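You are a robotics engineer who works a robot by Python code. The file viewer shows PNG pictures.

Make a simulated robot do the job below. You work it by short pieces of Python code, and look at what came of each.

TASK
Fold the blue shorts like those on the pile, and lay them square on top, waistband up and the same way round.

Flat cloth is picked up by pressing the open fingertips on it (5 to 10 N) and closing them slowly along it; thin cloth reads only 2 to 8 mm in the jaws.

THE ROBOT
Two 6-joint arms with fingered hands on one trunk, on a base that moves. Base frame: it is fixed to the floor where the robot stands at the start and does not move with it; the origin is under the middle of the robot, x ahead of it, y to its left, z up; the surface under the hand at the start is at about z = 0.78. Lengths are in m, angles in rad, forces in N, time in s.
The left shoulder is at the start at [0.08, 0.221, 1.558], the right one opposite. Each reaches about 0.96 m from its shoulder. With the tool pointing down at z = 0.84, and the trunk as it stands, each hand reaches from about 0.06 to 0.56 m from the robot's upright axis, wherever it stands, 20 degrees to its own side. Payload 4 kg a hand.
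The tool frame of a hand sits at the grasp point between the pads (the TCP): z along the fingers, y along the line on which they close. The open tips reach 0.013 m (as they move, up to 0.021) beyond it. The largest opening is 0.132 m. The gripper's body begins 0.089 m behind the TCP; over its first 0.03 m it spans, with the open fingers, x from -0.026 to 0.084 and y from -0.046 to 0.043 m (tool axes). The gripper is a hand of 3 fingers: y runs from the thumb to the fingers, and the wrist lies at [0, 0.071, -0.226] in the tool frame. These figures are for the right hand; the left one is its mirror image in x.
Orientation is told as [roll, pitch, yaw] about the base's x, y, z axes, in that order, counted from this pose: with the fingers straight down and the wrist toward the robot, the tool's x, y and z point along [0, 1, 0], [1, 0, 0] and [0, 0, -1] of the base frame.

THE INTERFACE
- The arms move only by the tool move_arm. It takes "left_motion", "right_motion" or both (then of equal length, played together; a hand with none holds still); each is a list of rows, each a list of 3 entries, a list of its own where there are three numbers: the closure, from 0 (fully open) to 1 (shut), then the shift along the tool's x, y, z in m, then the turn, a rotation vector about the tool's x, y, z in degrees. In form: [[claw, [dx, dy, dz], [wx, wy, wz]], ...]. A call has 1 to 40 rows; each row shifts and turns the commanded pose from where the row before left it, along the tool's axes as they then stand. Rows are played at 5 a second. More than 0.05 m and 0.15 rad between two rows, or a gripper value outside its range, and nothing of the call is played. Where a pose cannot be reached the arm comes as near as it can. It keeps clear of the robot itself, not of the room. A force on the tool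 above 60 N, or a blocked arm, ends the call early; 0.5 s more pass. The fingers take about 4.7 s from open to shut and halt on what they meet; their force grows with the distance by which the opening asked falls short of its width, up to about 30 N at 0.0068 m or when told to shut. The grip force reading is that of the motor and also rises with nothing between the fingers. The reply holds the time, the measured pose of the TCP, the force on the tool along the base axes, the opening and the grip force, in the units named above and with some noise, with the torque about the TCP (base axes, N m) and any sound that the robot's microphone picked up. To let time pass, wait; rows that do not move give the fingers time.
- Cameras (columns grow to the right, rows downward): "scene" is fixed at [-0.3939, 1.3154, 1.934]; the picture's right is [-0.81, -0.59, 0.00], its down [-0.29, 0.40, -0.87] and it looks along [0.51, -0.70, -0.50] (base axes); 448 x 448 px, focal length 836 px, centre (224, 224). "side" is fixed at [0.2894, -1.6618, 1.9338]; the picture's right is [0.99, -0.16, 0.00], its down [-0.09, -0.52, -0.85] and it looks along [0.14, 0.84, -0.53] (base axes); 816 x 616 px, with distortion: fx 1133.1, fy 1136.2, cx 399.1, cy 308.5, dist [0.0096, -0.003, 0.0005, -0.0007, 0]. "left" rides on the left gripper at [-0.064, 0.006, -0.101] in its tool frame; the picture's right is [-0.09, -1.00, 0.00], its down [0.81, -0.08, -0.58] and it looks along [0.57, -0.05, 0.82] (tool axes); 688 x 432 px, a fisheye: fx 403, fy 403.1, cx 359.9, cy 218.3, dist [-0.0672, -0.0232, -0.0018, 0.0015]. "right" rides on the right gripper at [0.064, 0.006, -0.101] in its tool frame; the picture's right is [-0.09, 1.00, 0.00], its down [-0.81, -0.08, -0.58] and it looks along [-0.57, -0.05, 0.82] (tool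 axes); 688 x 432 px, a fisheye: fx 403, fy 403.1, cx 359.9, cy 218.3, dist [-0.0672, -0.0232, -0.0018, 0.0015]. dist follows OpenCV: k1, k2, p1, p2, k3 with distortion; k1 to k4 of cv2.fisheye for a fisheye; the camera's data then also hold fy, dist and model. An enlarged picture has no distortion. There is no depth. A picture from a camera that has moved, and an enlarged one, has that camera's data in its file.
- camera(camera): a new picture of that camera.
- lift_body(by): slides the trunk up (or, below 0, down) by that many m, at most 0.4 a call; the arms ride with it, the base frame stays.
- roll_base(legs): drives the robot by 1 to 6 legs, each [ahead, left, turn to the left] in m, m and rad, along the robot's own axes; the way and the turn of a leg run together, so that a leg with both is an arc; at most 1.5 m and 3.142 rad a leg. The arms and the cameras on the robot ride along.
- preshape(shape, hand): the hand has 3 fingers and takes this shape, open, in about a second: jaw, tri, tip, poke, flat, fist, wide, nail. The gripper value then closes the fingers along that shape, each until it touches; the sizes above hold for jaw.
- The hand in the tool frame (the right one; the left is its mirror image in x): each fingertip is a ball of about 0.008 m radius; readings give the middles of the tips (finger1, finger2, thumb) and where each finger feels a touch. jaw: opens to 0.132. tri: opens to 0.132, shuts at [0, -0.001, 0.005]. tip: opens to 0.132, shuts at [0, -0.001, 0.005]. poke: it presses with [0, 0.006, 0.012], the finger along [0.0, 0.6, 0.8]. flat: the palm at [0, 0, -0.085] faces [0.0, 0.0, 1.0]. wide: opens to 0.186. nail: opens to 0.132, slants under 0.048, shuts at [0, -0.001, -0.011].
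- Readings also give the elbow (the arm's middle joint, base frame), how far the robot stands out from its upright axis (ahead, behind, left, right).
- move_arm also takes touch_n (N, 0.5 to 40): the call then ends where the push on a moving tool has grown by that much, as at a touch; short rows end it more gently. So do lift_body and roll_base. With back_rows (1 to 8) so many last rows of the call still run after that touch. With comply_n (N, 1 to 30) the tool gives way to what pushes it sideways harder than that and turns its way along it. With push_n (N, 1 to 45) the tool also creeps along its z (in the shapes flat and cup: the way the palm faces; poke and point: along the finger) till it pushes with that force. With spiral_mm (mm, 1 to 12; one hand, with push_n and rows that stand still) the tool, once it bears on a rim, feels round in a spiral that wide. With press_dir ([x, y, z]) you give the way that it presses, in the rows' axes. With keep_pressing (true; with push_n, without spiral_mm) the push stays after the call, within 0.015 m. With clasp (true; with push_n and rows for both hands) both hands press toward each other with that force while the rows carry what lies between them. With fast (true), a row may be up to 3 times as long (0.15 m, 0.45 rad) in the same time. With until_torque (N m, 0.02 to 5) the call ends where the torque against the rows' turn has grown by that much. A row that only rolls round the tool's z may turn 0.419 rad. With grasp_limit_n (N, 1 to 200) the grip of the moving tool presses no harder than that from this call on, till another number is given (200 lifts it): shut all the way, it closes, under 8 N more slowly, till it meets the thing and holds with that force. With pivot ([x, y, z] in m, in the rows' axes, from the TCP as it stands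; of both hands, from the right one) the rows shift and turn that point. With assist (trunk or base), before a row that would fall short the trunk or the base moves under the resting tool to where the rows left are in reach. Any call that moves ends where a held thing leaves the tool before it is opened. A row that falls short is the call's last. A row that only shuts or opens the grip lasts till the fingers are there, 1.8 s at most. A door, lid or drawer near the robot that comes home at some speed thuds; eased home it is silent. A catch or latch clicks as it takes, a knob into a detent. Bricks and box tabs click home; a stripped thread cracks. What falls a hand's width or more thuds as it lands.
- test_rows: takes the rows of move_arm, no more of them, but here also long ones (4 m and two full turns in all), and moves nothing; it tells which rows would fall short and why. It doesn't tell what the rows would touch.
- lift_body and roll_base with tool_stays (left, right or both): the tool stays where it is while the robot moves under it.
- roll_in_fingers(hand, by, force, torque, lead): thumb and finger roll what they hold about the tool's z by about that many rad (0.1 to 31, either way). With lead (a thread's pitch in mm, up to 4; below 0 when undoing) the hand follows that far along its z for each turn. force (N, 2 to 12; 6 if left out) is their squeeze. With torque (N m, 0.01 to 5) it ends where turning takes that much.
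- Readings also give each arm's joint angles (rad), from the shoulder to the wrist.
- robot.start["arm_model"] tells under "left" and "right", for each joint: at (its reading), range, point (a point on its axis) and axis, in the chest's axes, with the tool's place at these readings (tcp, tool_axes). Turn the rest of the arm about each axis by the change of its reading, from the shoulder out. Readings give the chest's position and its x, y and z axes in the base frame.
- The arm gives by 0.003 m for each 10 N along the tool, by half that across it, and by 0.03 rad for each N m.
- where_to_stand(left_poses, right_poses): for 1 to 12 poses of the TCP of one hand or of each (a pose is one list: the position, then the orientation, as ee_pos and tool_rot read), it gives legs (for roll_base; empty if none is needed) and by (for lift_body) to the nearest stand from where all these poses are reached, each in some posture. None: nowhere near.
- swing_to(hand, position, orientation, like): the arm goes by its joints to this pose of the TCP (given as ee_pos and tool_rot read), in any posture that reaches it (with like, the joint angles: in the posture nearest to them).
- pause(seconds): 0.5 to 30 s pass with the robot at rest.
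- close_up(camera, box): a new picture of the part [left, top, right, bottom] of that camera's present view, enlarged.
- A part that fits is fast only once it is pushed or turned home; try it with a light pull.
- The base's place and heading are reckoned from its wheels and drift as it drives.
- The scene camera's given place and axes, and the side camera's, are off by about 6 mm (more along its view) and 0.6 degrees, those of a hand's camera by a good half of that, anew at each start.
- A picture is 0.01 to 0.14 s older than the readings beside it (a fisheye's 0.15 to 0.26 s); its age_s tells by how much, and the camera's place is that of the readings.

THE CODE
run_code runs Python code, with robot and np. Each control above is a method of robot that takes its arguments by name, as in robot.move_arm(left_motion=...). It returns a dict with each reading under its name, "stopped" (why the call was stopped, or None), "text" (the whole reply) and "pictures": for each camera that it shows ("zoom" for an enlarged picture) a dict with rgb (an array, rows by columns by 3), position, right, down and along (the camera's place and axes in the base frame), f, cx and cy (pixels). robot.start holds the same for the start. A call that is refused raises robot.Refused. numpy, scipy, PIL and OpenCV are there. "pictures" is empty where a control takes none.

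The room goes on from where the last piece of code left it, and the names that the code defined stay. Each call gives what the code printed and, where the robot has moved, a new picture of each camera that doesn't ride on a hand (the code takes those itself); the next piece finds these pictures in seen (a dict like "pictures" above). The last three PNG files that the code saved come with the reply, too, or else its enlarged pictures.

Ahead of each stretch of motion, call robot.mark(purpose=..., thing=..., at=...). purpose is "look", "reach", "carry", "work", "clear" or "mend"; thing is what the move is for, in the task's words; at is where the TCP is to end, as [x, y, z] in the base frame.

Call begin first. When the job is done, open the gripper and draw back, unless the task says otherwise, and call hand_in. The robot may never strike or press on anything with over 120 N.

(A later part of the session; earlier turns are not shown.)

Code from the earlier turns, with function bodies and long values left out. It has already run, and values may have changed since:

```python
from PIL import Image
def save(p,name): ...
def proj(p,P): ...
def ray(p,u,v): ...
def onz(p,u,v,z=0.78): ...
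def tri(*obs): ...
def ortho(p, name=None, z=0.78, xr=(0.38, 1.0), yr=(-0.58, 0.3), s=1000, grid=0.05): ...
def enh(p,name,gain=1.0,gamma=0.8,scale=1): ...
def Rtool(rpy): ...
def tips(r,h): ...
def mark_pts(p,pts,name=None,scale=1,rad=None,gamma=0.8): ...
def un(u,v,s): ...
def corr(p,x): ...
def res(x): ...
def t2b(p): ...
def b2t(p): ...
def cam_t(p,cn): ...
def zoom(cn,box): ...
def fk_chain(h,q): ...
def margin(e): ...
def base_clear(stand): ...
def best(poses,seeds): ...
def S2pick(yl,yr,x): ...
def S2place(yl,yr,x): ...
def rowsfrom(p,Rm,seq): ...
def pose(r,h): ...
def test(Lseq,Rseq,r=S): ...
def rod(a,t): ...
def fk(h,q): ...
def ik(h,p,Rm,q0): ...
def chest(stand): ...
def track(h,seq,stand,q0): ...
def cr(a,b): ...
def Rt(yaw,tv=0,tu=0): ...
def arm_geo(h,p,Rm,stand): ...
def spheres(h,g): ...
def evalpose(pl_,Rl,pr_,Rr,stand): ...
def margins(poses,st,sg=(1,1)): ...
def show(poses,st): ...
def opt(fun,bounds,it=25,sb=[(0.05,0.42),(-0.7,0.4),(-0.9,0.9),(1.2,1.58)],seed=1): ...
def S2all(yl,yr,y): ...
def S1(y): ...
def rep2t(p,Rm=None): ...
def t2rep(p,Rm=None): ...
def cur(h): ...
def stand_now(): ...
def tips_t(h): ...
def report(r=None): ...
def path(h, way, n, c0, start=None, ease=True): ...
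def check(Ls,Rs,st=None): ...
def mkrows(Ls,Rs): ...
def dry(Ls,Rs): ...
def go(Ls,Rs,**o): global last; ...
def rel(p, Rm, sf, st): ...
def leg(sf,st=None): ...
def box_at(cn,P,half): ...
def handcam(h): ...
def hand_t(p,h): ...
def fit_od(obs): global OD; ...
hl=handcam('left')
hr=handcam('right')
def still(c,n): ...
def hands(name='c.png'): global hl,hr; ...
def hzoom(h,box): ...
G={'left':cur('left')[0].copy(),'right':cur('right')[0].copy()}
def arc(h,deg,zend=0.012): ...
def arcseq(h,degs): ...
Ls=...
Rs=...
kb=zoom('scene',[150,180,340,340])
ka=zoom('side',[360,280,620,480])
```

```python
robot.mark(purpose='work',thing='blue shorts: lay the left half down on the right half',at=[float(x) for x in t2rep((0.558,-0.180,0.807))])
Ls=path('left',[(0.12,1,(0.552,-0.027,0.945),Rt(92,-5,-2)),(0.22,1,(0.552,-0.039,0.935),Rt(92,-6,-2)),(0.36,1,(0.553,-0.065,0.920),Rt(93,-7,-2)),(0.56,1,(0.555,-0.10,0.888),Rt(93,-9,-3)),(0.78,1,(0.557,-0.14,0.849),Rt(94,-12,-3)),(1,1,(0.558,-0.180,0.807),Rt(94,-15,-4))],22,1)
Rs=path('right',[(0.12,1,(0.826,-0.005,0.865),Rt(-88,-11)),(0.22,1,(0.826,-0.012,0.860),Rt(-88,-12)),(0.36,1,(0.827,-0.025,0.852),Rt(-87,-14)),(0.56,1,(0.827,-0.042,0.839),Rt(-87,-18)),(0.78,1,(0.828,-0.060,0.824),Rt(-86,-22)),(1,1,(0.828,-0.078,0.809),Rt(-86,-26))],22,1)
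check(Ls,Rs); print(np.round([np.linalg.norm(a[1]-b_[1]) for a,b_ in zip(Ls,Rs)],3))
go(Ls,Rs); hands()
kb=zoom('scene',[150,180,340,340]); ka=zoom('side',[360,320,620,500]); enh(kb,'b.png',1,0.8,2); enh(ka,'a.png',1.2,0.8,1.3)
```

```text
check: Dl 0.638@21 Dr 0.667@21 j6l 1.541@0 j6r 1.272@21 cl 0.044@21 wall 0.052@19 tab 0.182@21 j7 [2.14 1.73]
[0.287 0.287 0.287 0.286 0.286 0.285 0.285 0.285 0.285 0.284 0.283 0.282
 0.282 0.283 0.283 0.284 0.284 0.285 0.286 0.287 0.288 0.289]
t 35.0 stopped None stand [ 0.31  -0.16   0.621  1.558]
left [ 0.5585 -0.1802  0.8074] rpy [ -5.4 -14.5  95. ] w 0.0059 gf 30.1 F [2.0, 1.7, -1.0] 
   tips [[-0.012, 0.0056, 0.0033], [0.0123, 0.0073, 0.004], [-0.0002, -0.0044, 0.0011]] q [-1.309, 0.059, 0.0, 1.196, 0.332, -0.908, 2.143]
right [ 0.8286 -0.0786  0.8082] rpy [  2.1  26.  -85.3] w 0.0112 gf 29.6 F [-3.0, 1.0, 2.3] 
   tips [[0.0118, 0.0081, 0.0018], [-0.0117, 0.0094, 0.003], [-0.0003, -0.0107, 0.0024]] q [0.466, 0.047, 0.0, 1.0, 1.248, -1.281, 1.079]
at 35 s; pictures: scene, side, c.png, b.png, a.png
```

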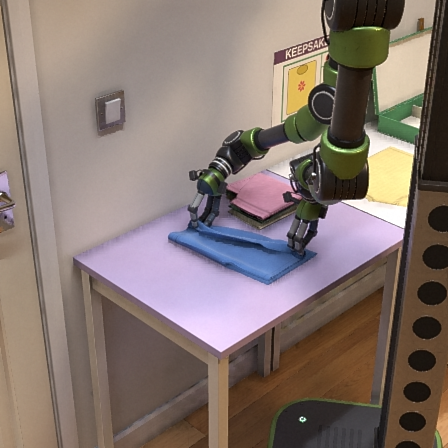

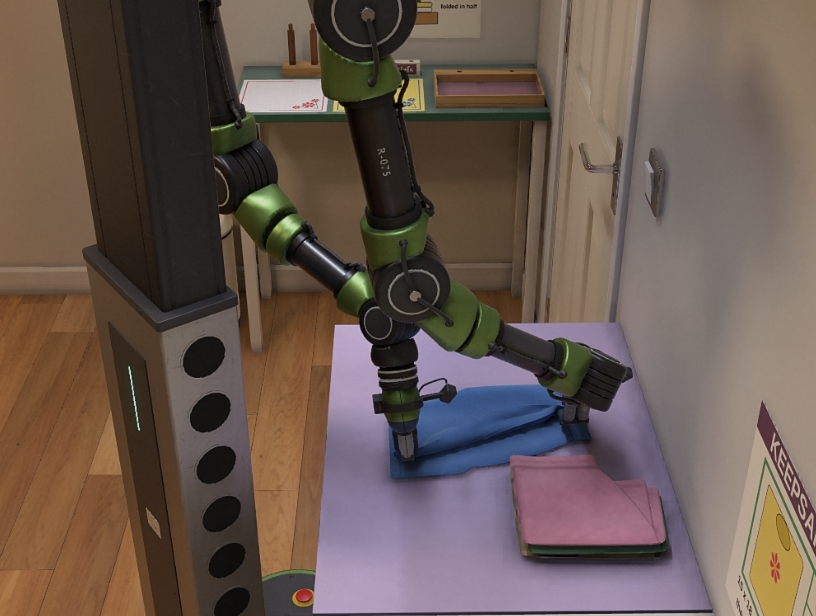

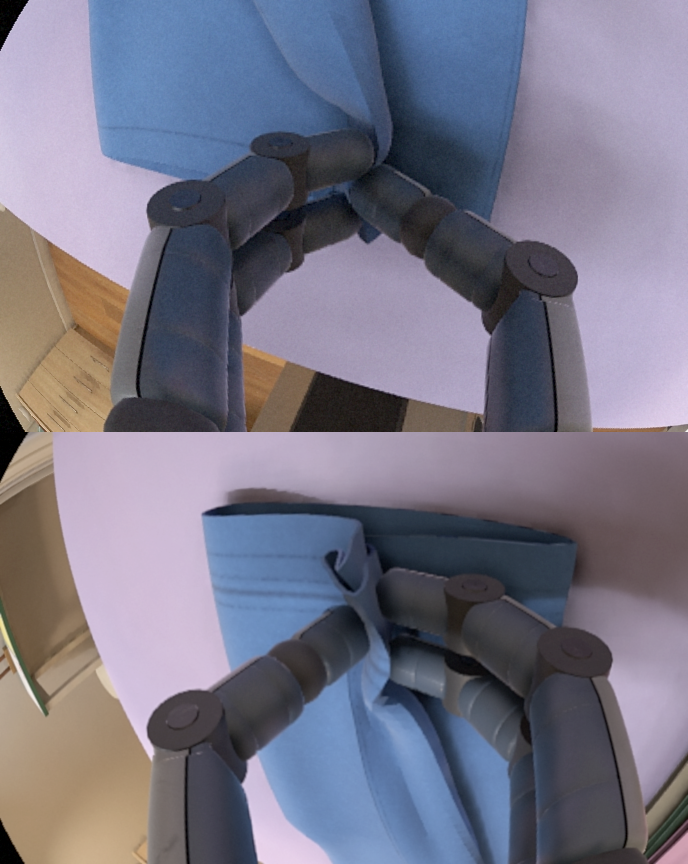

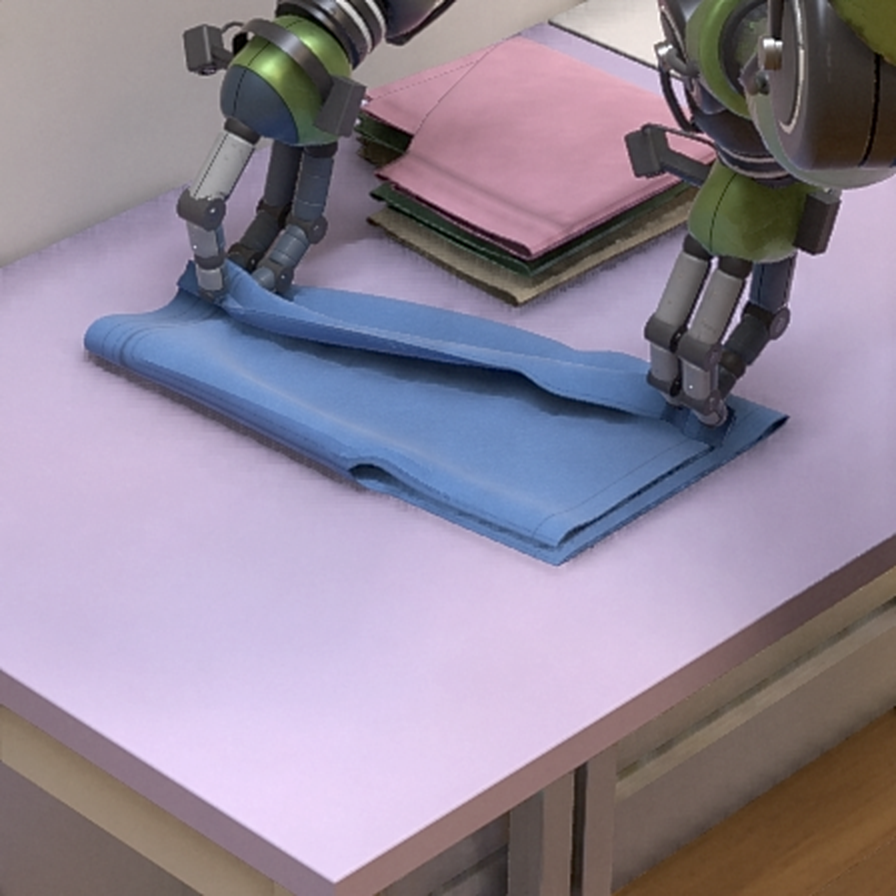

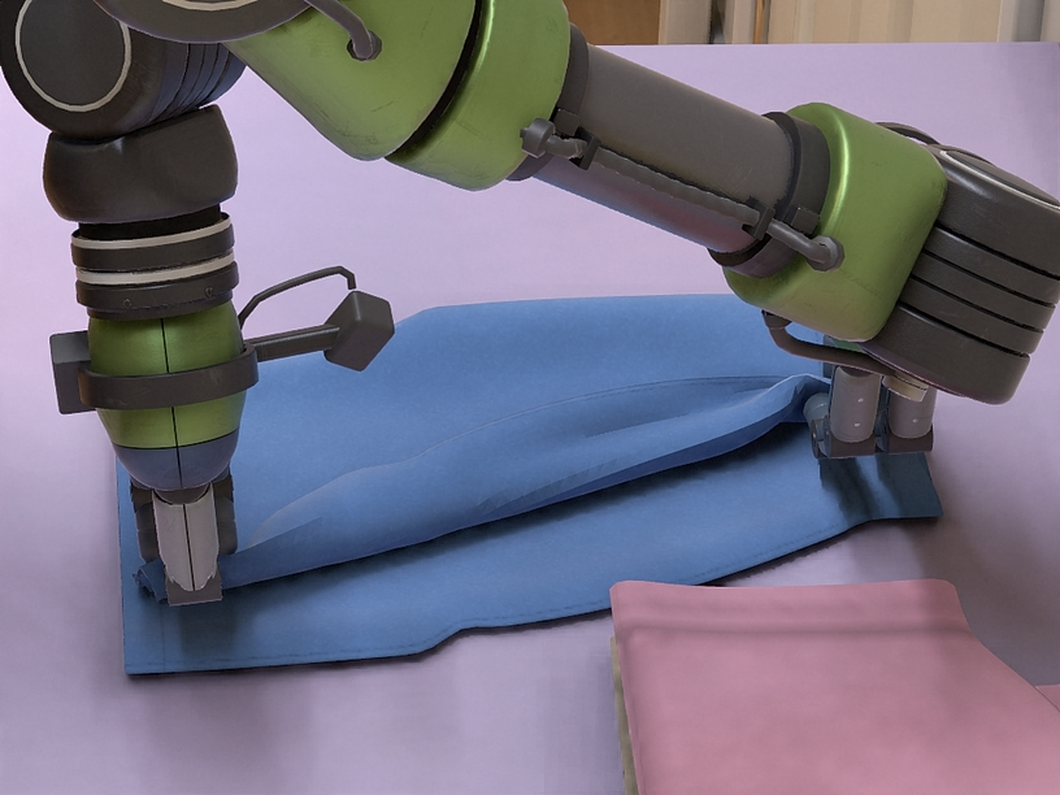

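```python
robot.mark(purpose='clear',thing='blue shorts: let go of the folded-over edge',at=[float(x) for x in t2rep((0.558,-0.235,0.86))])
Ls=path('left',[(0.45,0.64,(0.558,-0.198,0.812),Rt(94,-13,-4)),(0.75,0.6,(0.558,-0.232,0.822),Rt(93,-7,-4)),(1,0.6,(0.558,-0.240,0.865),Rt(90,3,-4))],20,1,ease=False)
Rs=path('right',[(0.45,0.64,(0.828,-0.096,0.817),Rt(-86,-24)),(0.75,0.6,(0.828,-0.135,0.828),Rt(-87,-18)),(1,0.6,(0.826,-0.145,0.875),Rt(-90,-12))],20,1,ease=False)
check(Ls,Rs)
go(Ls,Rs); hands()
kb=zoom('scene',[150,180,340,340]); ka=zoom('side',[360,320,620,500]); enh(kb,'b.png',1,0.8,2); enh(ka,'a.png',1.2,0.8,1.3)
```

```text
check: Dl 0.638@12 Dr 0.667@0 j6l 0.962@19 j6r 1.379@19 cl 0.026@14 wall 0.051@0 tab 0.182@0 j7 [2.15 1.48]
t 39.6 stopped None stand [ 0.31  -0.16   0.621  1.558]
left [ 0.5579 -0.2407  0.8641] rpy [-4.   2.5 89.9] w 0.0518 gf 0.0 F [0.1, 1.0, 0.8] 
   tips [[-0.0125, 0.0336, 0.005], [0.0113, 0.0332, 0.005], [-0.0007, -0.0347, 0.0049]] q [-1.278, 0.01, 0.0, 1.386, 0.661, -0.958, 1.932]
right [ 0.8259 -0.1446  0.8754] rpy [  0.1  12.1 -90.1] w 0.0514 gf 0.0 F [-1.0, 0.3, 0.5] 
   tips [[0.0117, 0.0338, 0.0054], [-0.0117, 0.0342, 0.0059], [-0.0001, -0.035, 0.0034]] q [0.522, -0.12, 0.0, 1.51, 0.927, -1.379, 1.485]
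at 40 s; pictures: scene, side, c.png, b.png, a.png
```

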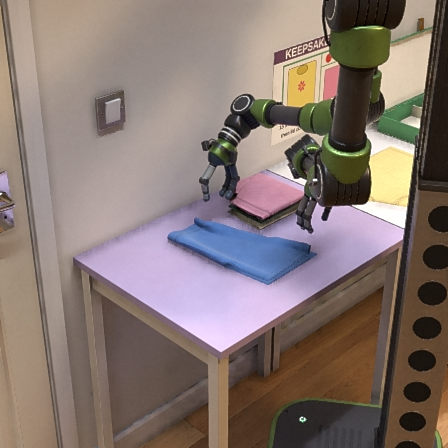

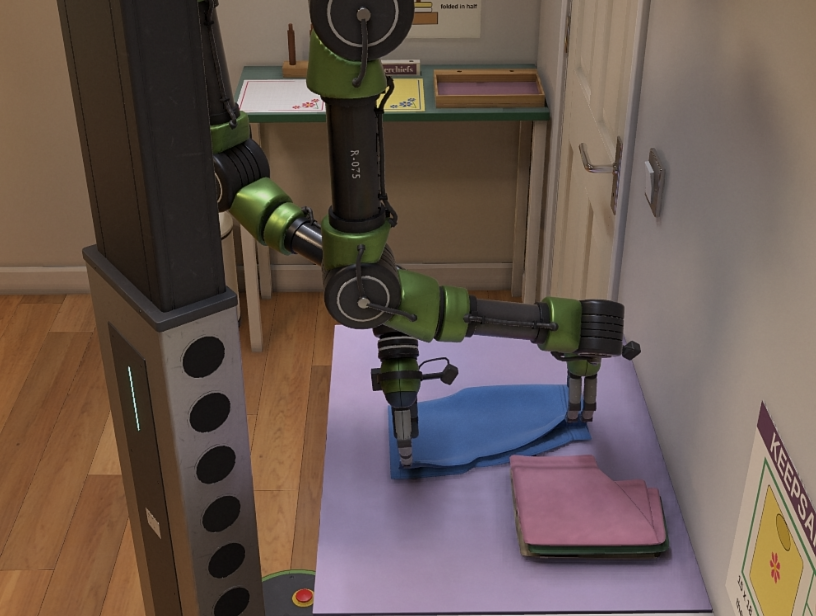

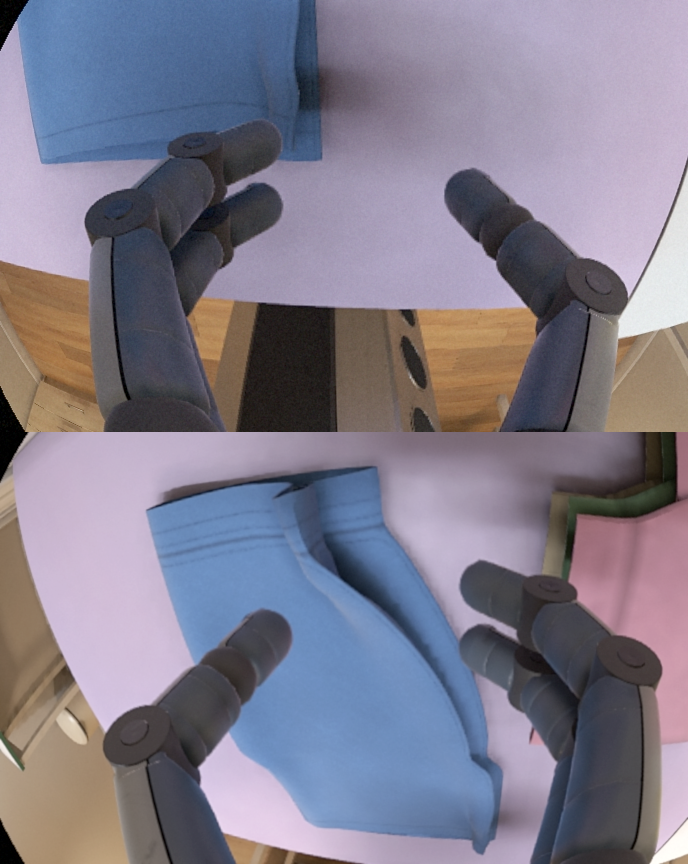

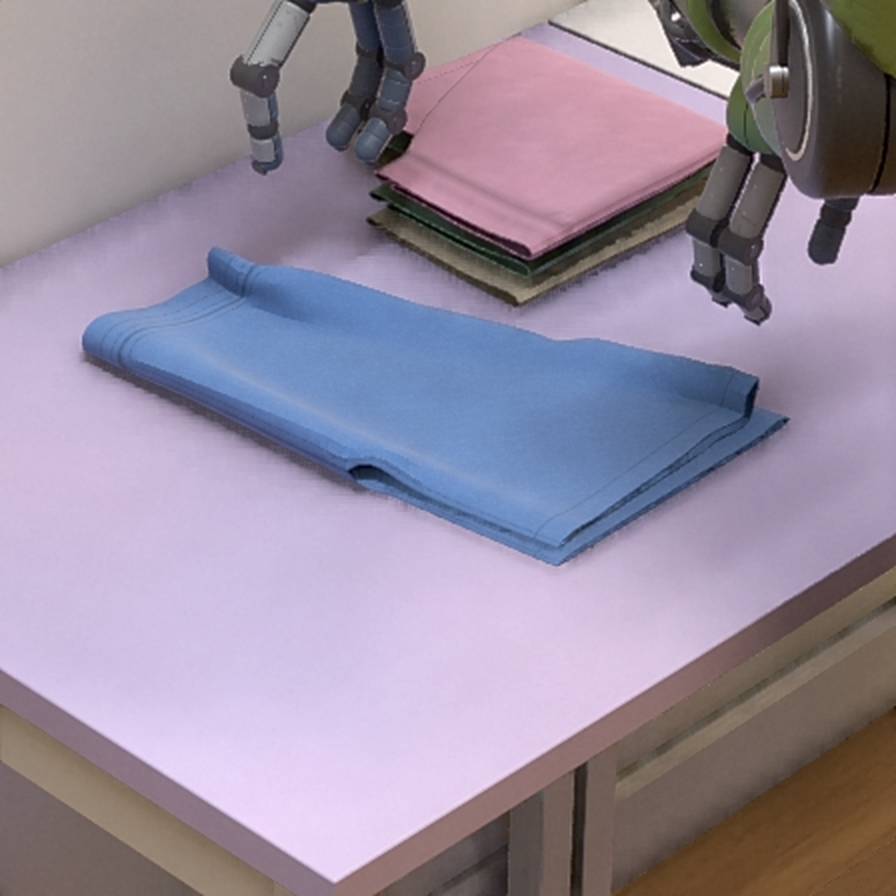

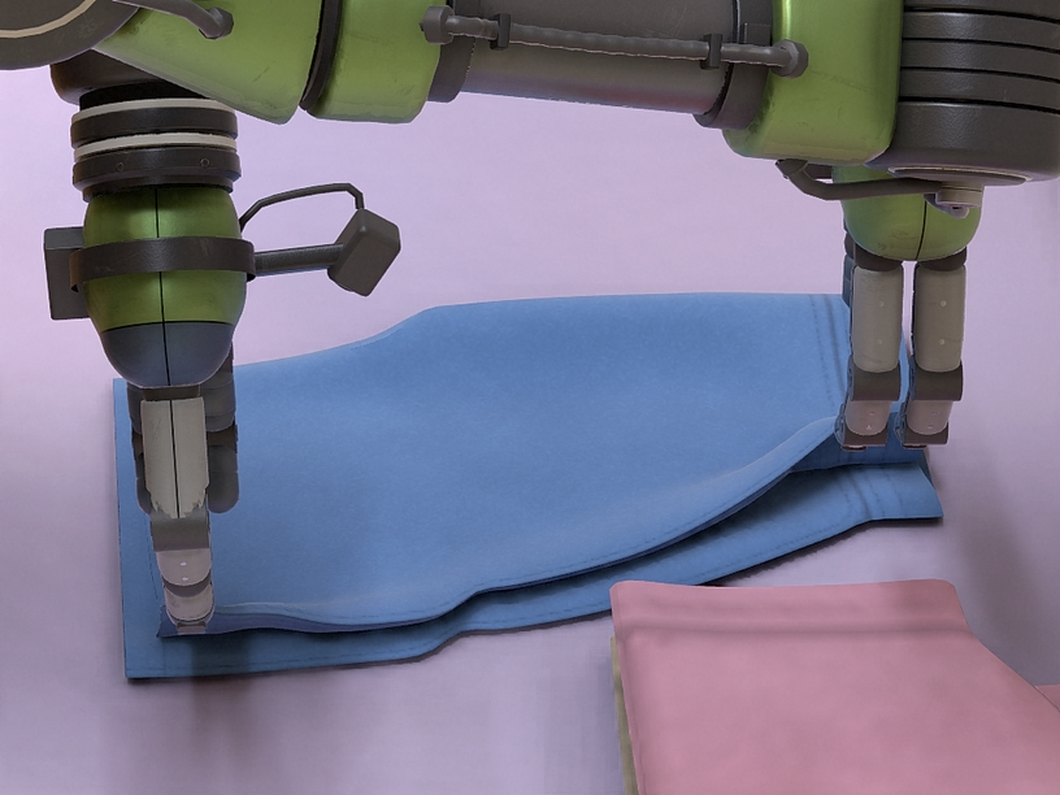

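```python
q0=hzoom('right',[240,10,400,170])
last=robot.pause(seconds=3)
q1=hzoom('right',[240,10,400,170])
a=np.hstack([q0['rgb'],q1['rgb']]).astype(float)/255; Image.fromarray((a**0.7*255).astype(np.uint8)).save('a.png')
kb=zoom('scene',[160,200,230,270]); kc=zoom('scene',[260,220,330,290])
Image.fromarray(np.hstack([kb['rgb'],kc['rgb']]).astype(np.uint8)).resize((1344,672),Image.LANCZOS).save('b.png')
q2=hzoom('left',[200,20,380,200]); enh(q2,'c.png',1.1,0.7)
```

```text
at 43 s; pictures: scene, side, a.png, b.png, c.png
```

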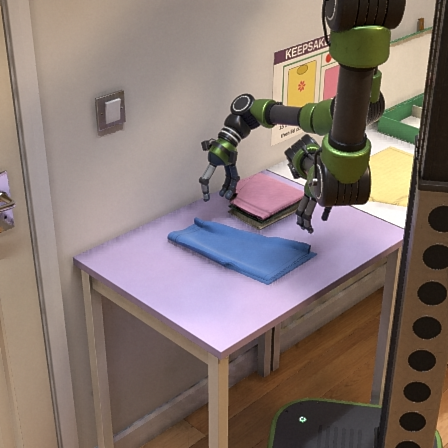

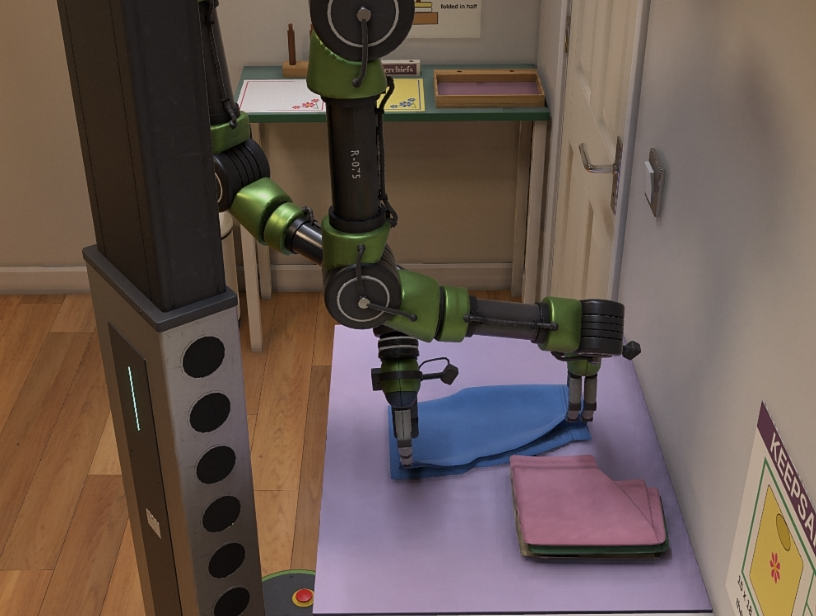

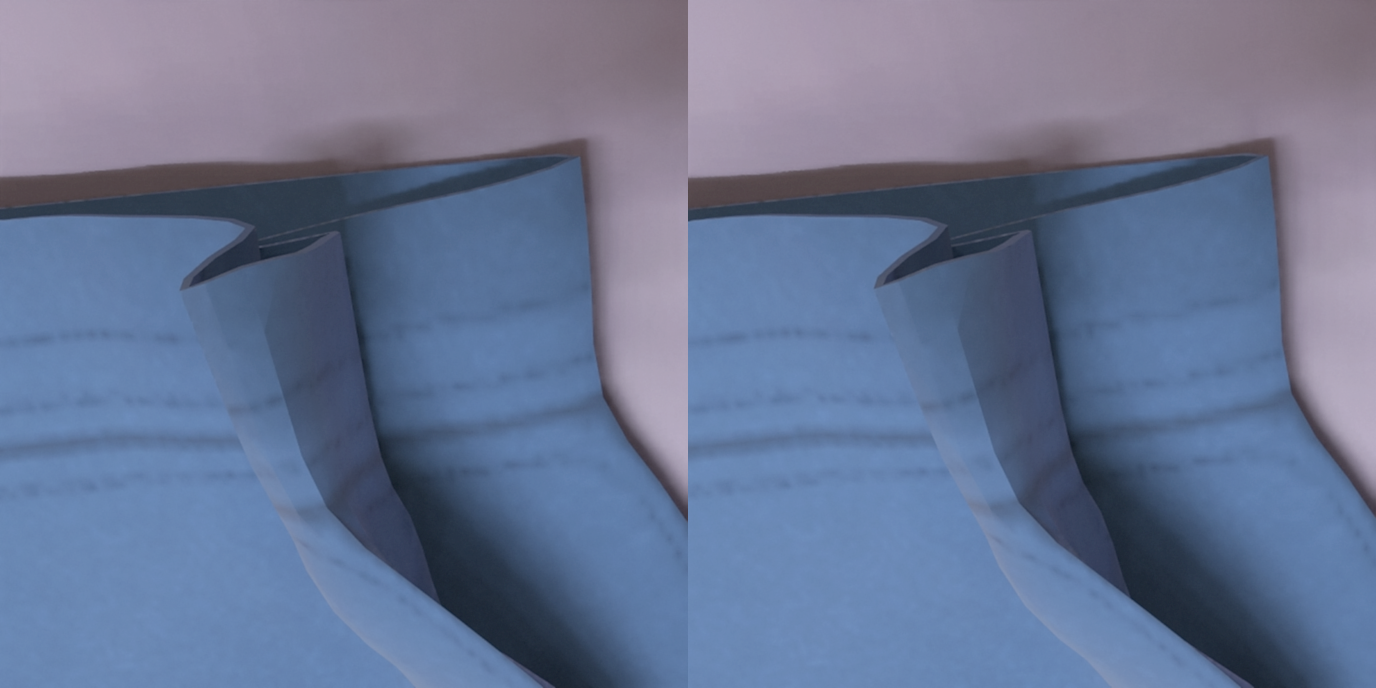

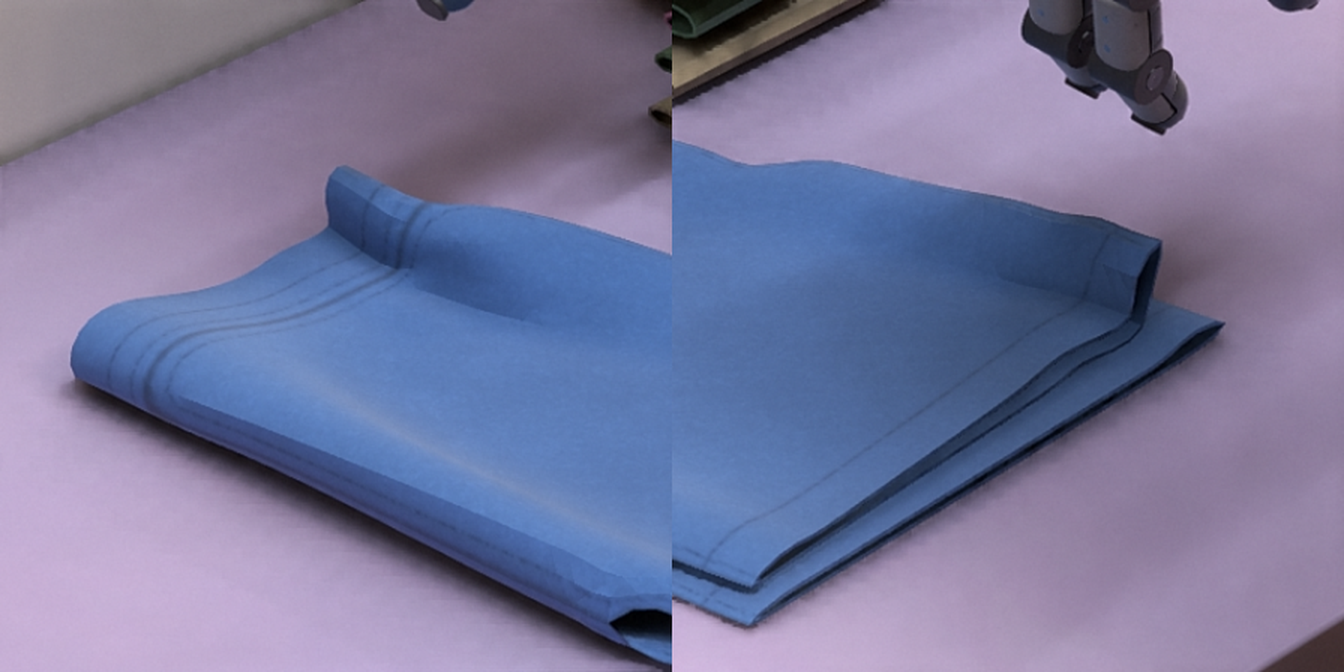

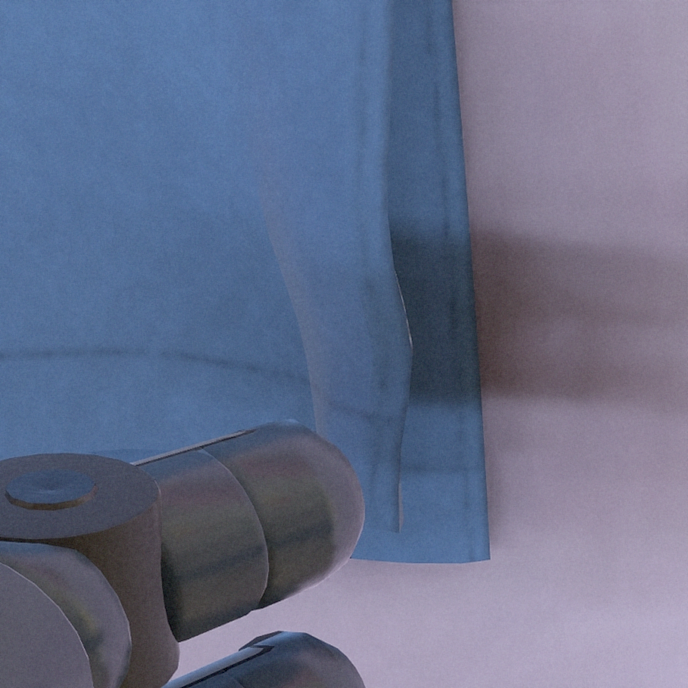

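```python
print('waist kink',tri((q1,257,228),(kb,*un(329,228,1.5))))
print('waist tip',tri((q1,188,288),(kb,*un(333,174,1.5))))
print('hem tip',tri((q2,398,531),(kc,*un(488,241,1.5)),(ka,*un(158,637,1.3))))
print('hem kink',onz(kc,*un(461,312,1.5),0.792))
hands()
ortho(hr,'o1.png',z=0.788,xr=(0.5,0.9),yr=(-0.28,0.06),s=2200,grid=0.02)
ortho(ka,'o2.png',z=0.788,xr=(0.5,0.9),yr=(-0.28,0.06),s=2200,grid=0.02)
```

```text
waist kink (array([ 0.85800342, -0.09346395,  0.79297563]), [0.0018, 0.0018])
waist tip (array([ 0.85529217, -0.0921369 ,  0.81235345]), [0.0012, 0.0012])
hem tip (array([ 0.54779352, -0.2172762 ,  0.80357543]), [0.0036, 0.0043, 0.0053])
hem kink [ 0.5471974  -0.20252921  0.792     ]
at 43 s; pictures: c.png, o1.png, o2.png
```

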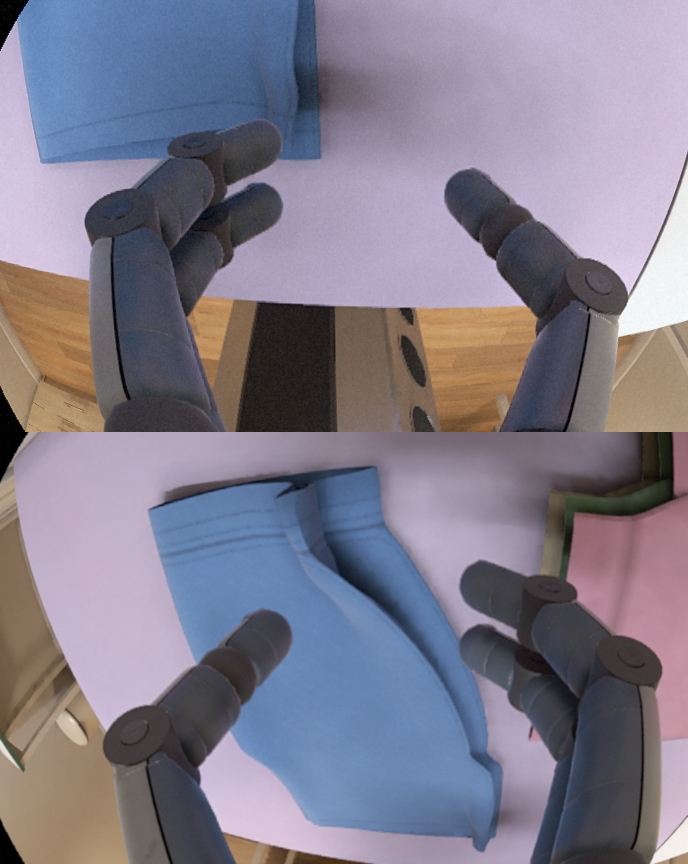

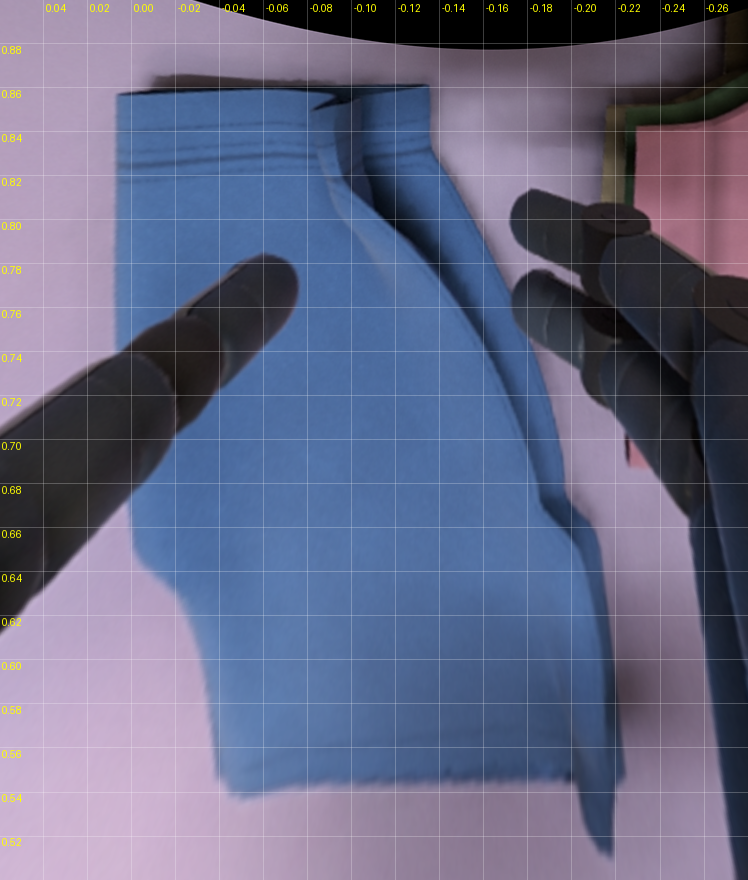

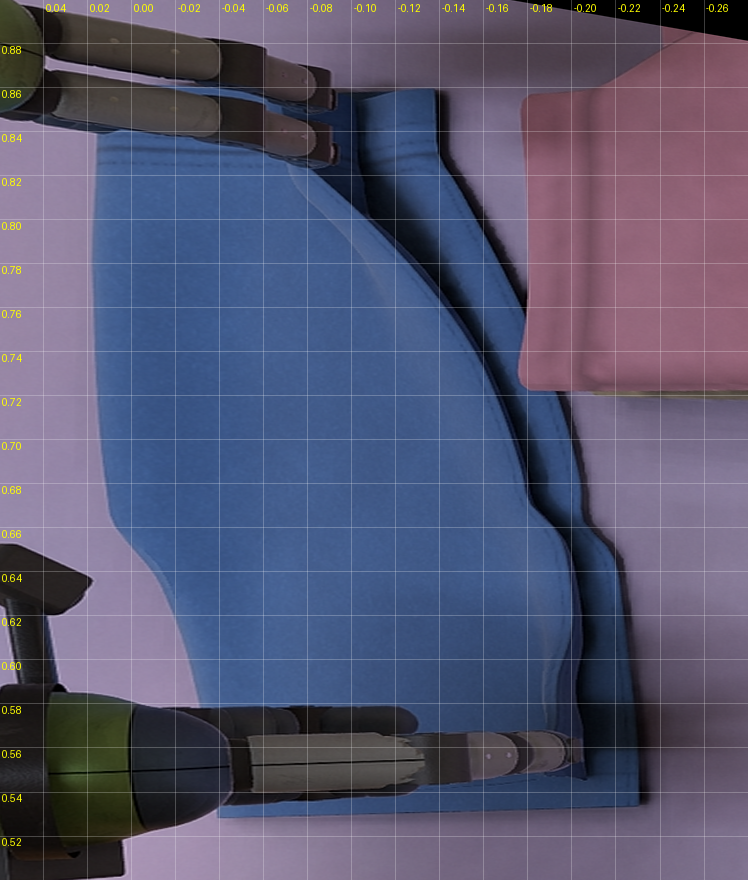

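```python
def at_fingers(P,Rm,y=0.034): return np.array(P)-Rm@np.array([0,y,0.0053])
QL=Rt(90,9,-1); QR=Rt(-90,-10)
robot.mark(purpose='mend',thing='blue shorts: smooth the two creased corners flat',at=[float(x) for x in t2rep(at_fingers((0.565,-0.213,0.797),QL))])
Ls=path('left',[(0.3,0.6,at_fingers((0.563,-0.182,0.835),QL),QL),(0.55,0.6,at_fingers((0.565,-0.176,0.806),QL),QL),(0.72,0.6,at_fingers((0.565,-0.190,0.801),QL),QL),(1,0.6,at_fingers((0.565,-0.213,0.799),QL),QL)],18,0.6,ease=False)
Rs=path('right',[(0.3,0.6,at_fingers((0.833,-0.085,0.845),QR),QR),(0.55,0.6,at_fingers((0.835,-0.060,0.808),QR),QR),(0.72,0.6,at_fingers((0.835,-0.078,0.801),QR),QR),(1,0.6,at_fingers((0.835,-0.108,0.799),QR),QR)],18,0.6,ease=False)
check(Ls,Rs); go(Ls,Rs)
last=robot.move_arm(left_motion=still(0.6,6),right_motion=still(0.6,6),push_n=6); report()
print(np.round(tips_t('left'),4),np.round(tips_t('right'),4))
hands()
kb=zoom('scene',[150,180,340,340]); enh(kb,'b.png',1,0.8,2)
```

```text
check: Dl 0.656@17 Dr 0.646@11 j6l 1.001@4 j6r 1.318@0 cl 0.037@0 wall 0.045@9 tab 0.215@17 j7 [1.89 1.63]
t 47.0 stopped None stand [ 0.31  -0.16   0.621  1.558]
left [ 0.5643 -0.2453  0.8095] rpy [-1.1  9.3 89.7] w 0.0518 gf 0.1 F [-0.3, 0.3, 1.6] 
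   tips [[-0.0125, 0.0336, 0.005], [0.0113, 0.0332, 0.005], [-0.0007, -0.0347, 0.0049]] q [-1.203, 0.096, 0.0, 1.08, 0.962, -0.869, 1.606]
right [ 0.8349 -0.0755  0.8099] rpy [  0.    9.8 -90. ] w 0.0514 gf 0.1 F [-0.9, 1.6, 1.1] 
   tips [[0.0117, 0.0338, 0.0054], [-0.0117, 0.0342, 0.0059], [-0.0001, -0.035, 0.0034]] q [0.302, 0.016, 0.0, 1.175, 0.958, -1.089, 1.461]
t 48.6 stopped None stand [ 0.31  -0.16   0.621  1.558]
left [ 0.5644 -0.2455  0.8044] rpy [-1.   9.3 89.7] w 0.0518 gf 0.0 F [0.4, 0.5, 1.8] 
   tips [[-0.0125, 0.0336, 0.005], [0.0113, 0.0332, 0.005], [-0.0007, -0.0347, 0.0049]] q [-1.204, 0.105, 0.0, 1.051, 0.974, -0.859, 1.585]
right [ 0.8349 -0.0751  0.8057] rpy [  0.    9.8 -90. ] w 0.0514 gf 0.0 F [-0.8, 0.8, 2.4] 
   tips [[0.0117, 0.0338, 0.0054], [-0.0117, 0.0342, 0.0059], [-0.0001, -0.035, 0.0034]] q [0.3, 0.023, 0.0, 1.154, 0.963, -1.079, 1.449]
[[ 0.5772 -0.2132  0.7943]
 [ 0.5534 -0.2135  0.7939]
 [ 0.565  -0.2805  0.8052]] [[ 0.8466 -0.1075  0.7946]
 [ 0.8232 -0.1078  0.7941]
 [ 0.8348 -0.04    0.8083]]
at 49 s; pictures: scene, side, c.png, b.png
```

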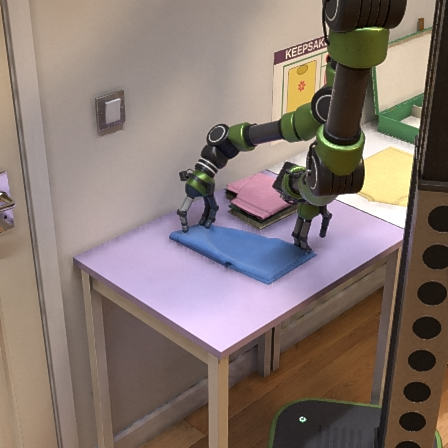

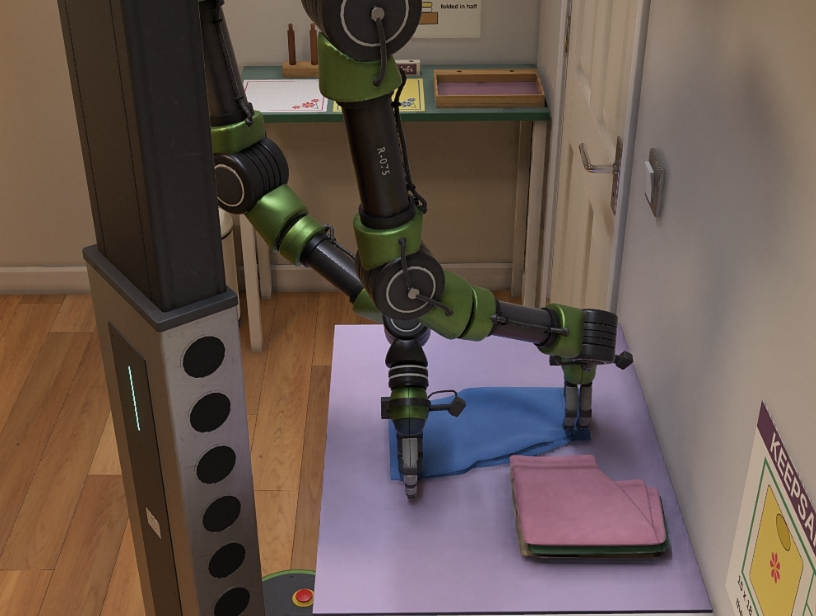

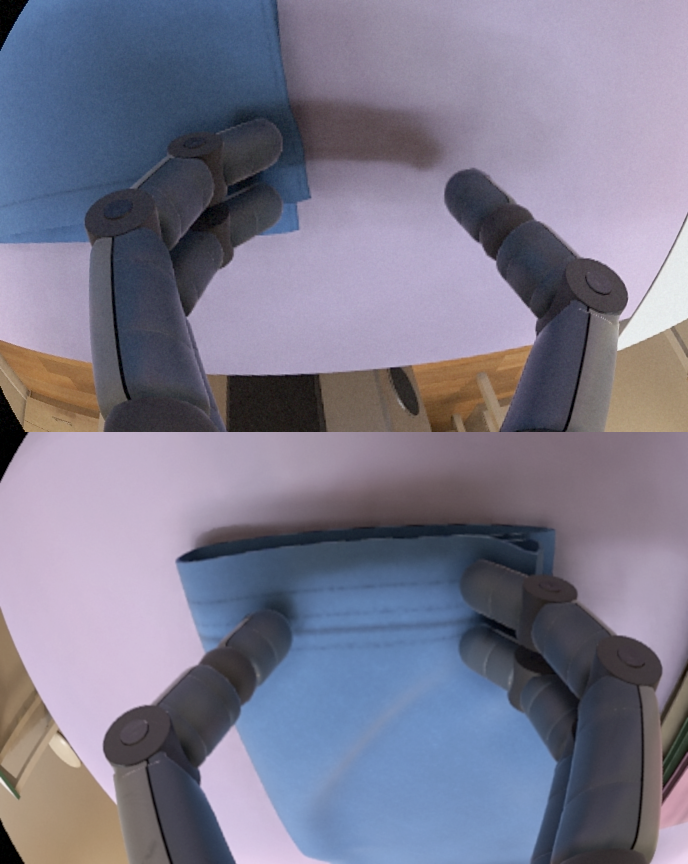

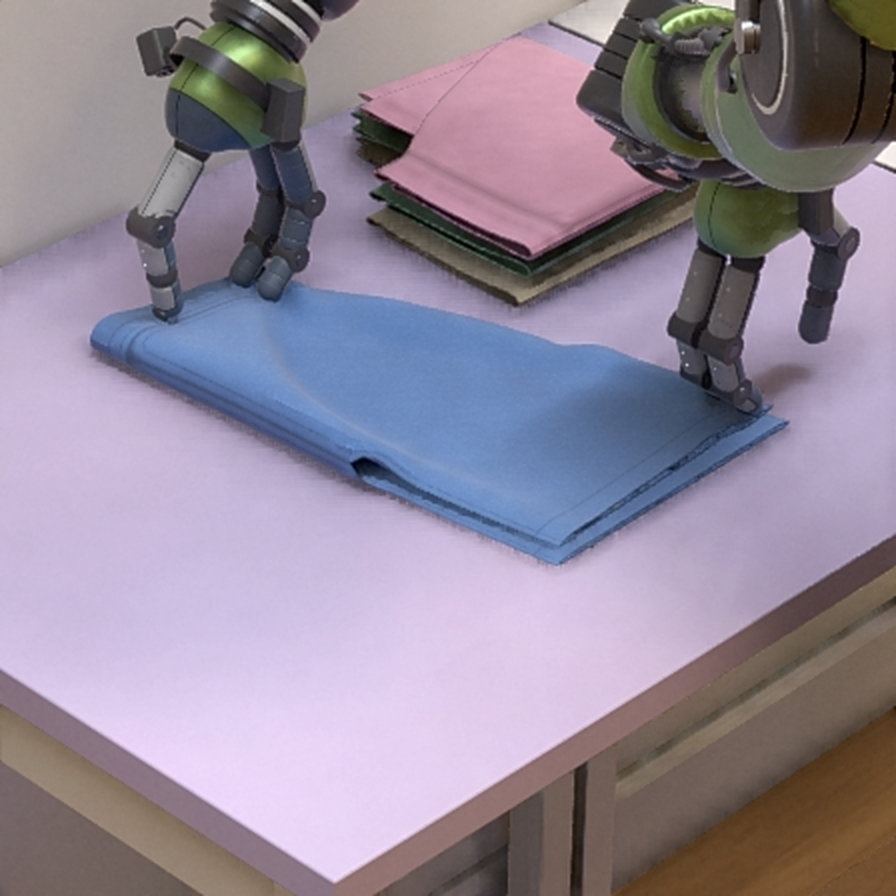

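```python
last=robot.move_arm(left_motion=still(0.6,7),right_motion=still(0.6,7),push_n=7); report()
print(np.round(tips_t('left'),4),np.round(tips_t('right'),4))
pL,QL=cur('left'); pR,QR=cur('right')
robot.mark(purpose='clear',thing='blue shorts: lift off the smoothed corners',at=[float(x) for x in t2rep(pL+[0,0.01,0.06])])
Ls=path('left',[(0.4,0.6,pL+[0,0,0.018],QL),(1,0.6,pL+[0.005,0.012,0.06],QL)],7,0.6)
Rs=path('right',[(0.4,0.6,pR+[0,0,0.018],QR),(1,0.6,pR+[-0.008,-0.008,0.06],QR)],7,0.6)
check(Ls,Rs); go(Ls,Rs); hands()
kb=zoom('scene',[150,180,340,340]); ka=zoom('side',[360,320,620,500]); enh(kb,'b.png',1,0.8,2); enh(ka,'a.png',1.2,0.8,1.3)
```

```text
t 50.4 stopped None stand [ 0.31  -0.16   0.621  1.558]
left [ 0.5645 -0.2457  0.8022] rpy [-1.1  9.1 89.7] w 0.0522 gf 0.0 F [0.1, 1.5, 5.8] 
   tips [[-0.0125, 0.0336, 0.005], [0.0113, 0.0332, 0.005], [-0.0007, -0.0347, 0.0049]] q [-1.204, 0.112, 0.0, 1.035, 0.977, -0.853, 1.578]
right [ 0.835  -0.0745  0.8033] rpy [  0.1   9.5 -90.1] w 0.0522 gf 0.0 F [-1.1, -0.2, 7.0] 
   tips [[0.0117, 0.0338, 0.0054], [-0.0115, 0.0344, 0.0054], [-0.0001, -0.035, 0.0034]] q [0.297, 0.03, 0.0, 1.138, 0.963, -1.07, 1.447]
[[ 0.5772 -0.2133  0.7922]
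 [ 0.5534 -0.2137  0.7918]
 [ 0.5651 -0.2807  0.8029]] [[ 0.8466 -0.1069  0.7924]
 [ 0.8234 -0.1075  0.7923]
 [ 0.8349 -0.0394  0.8057]]
check: Dl 0.659@0 Dr 0.644@0 j6l 1.009@6 j6r 1.198@6 cl 0.038@5 wall 0.045@0 tab 0.214@0 j7 [1.76 1.61]
t 52.4 stopped None stand [ 0.31  -0.16   0.621  1.558]
left [ 0.5697 -0.2338  0.8602] rpy [-1.   9.3 89.7] w 0.0522 gf 0.1 F [0.2, 0.5, 1.0] 
   tips [[-0.0125, 0.0336, 0.005], [0.0117, 0.0349, 0.0045], [-0.0007, -0.0347, 0.0049]] q [-1.169, 0.024, 0.0, 1.325, 0.864, -1.004, 1.752]
right [ 0.8267 -0.0826  0.8616] rpy [  0.    9.8 -90.1] w 0.0522 gf 0.1 F [-0.5, 0.3, 0.5] 
   tips [[0.0123, 0.0353, 0.0053], [-0.0115, 0.0344, 0.0054], [-0.0001, -0.035, 0.0034]] q [0.314, -0.073, 0.0, 1.435, 0.895, -1.201, 1.604]
at 52 s; pictures: scene, side, c.png, b.png, a.png
```

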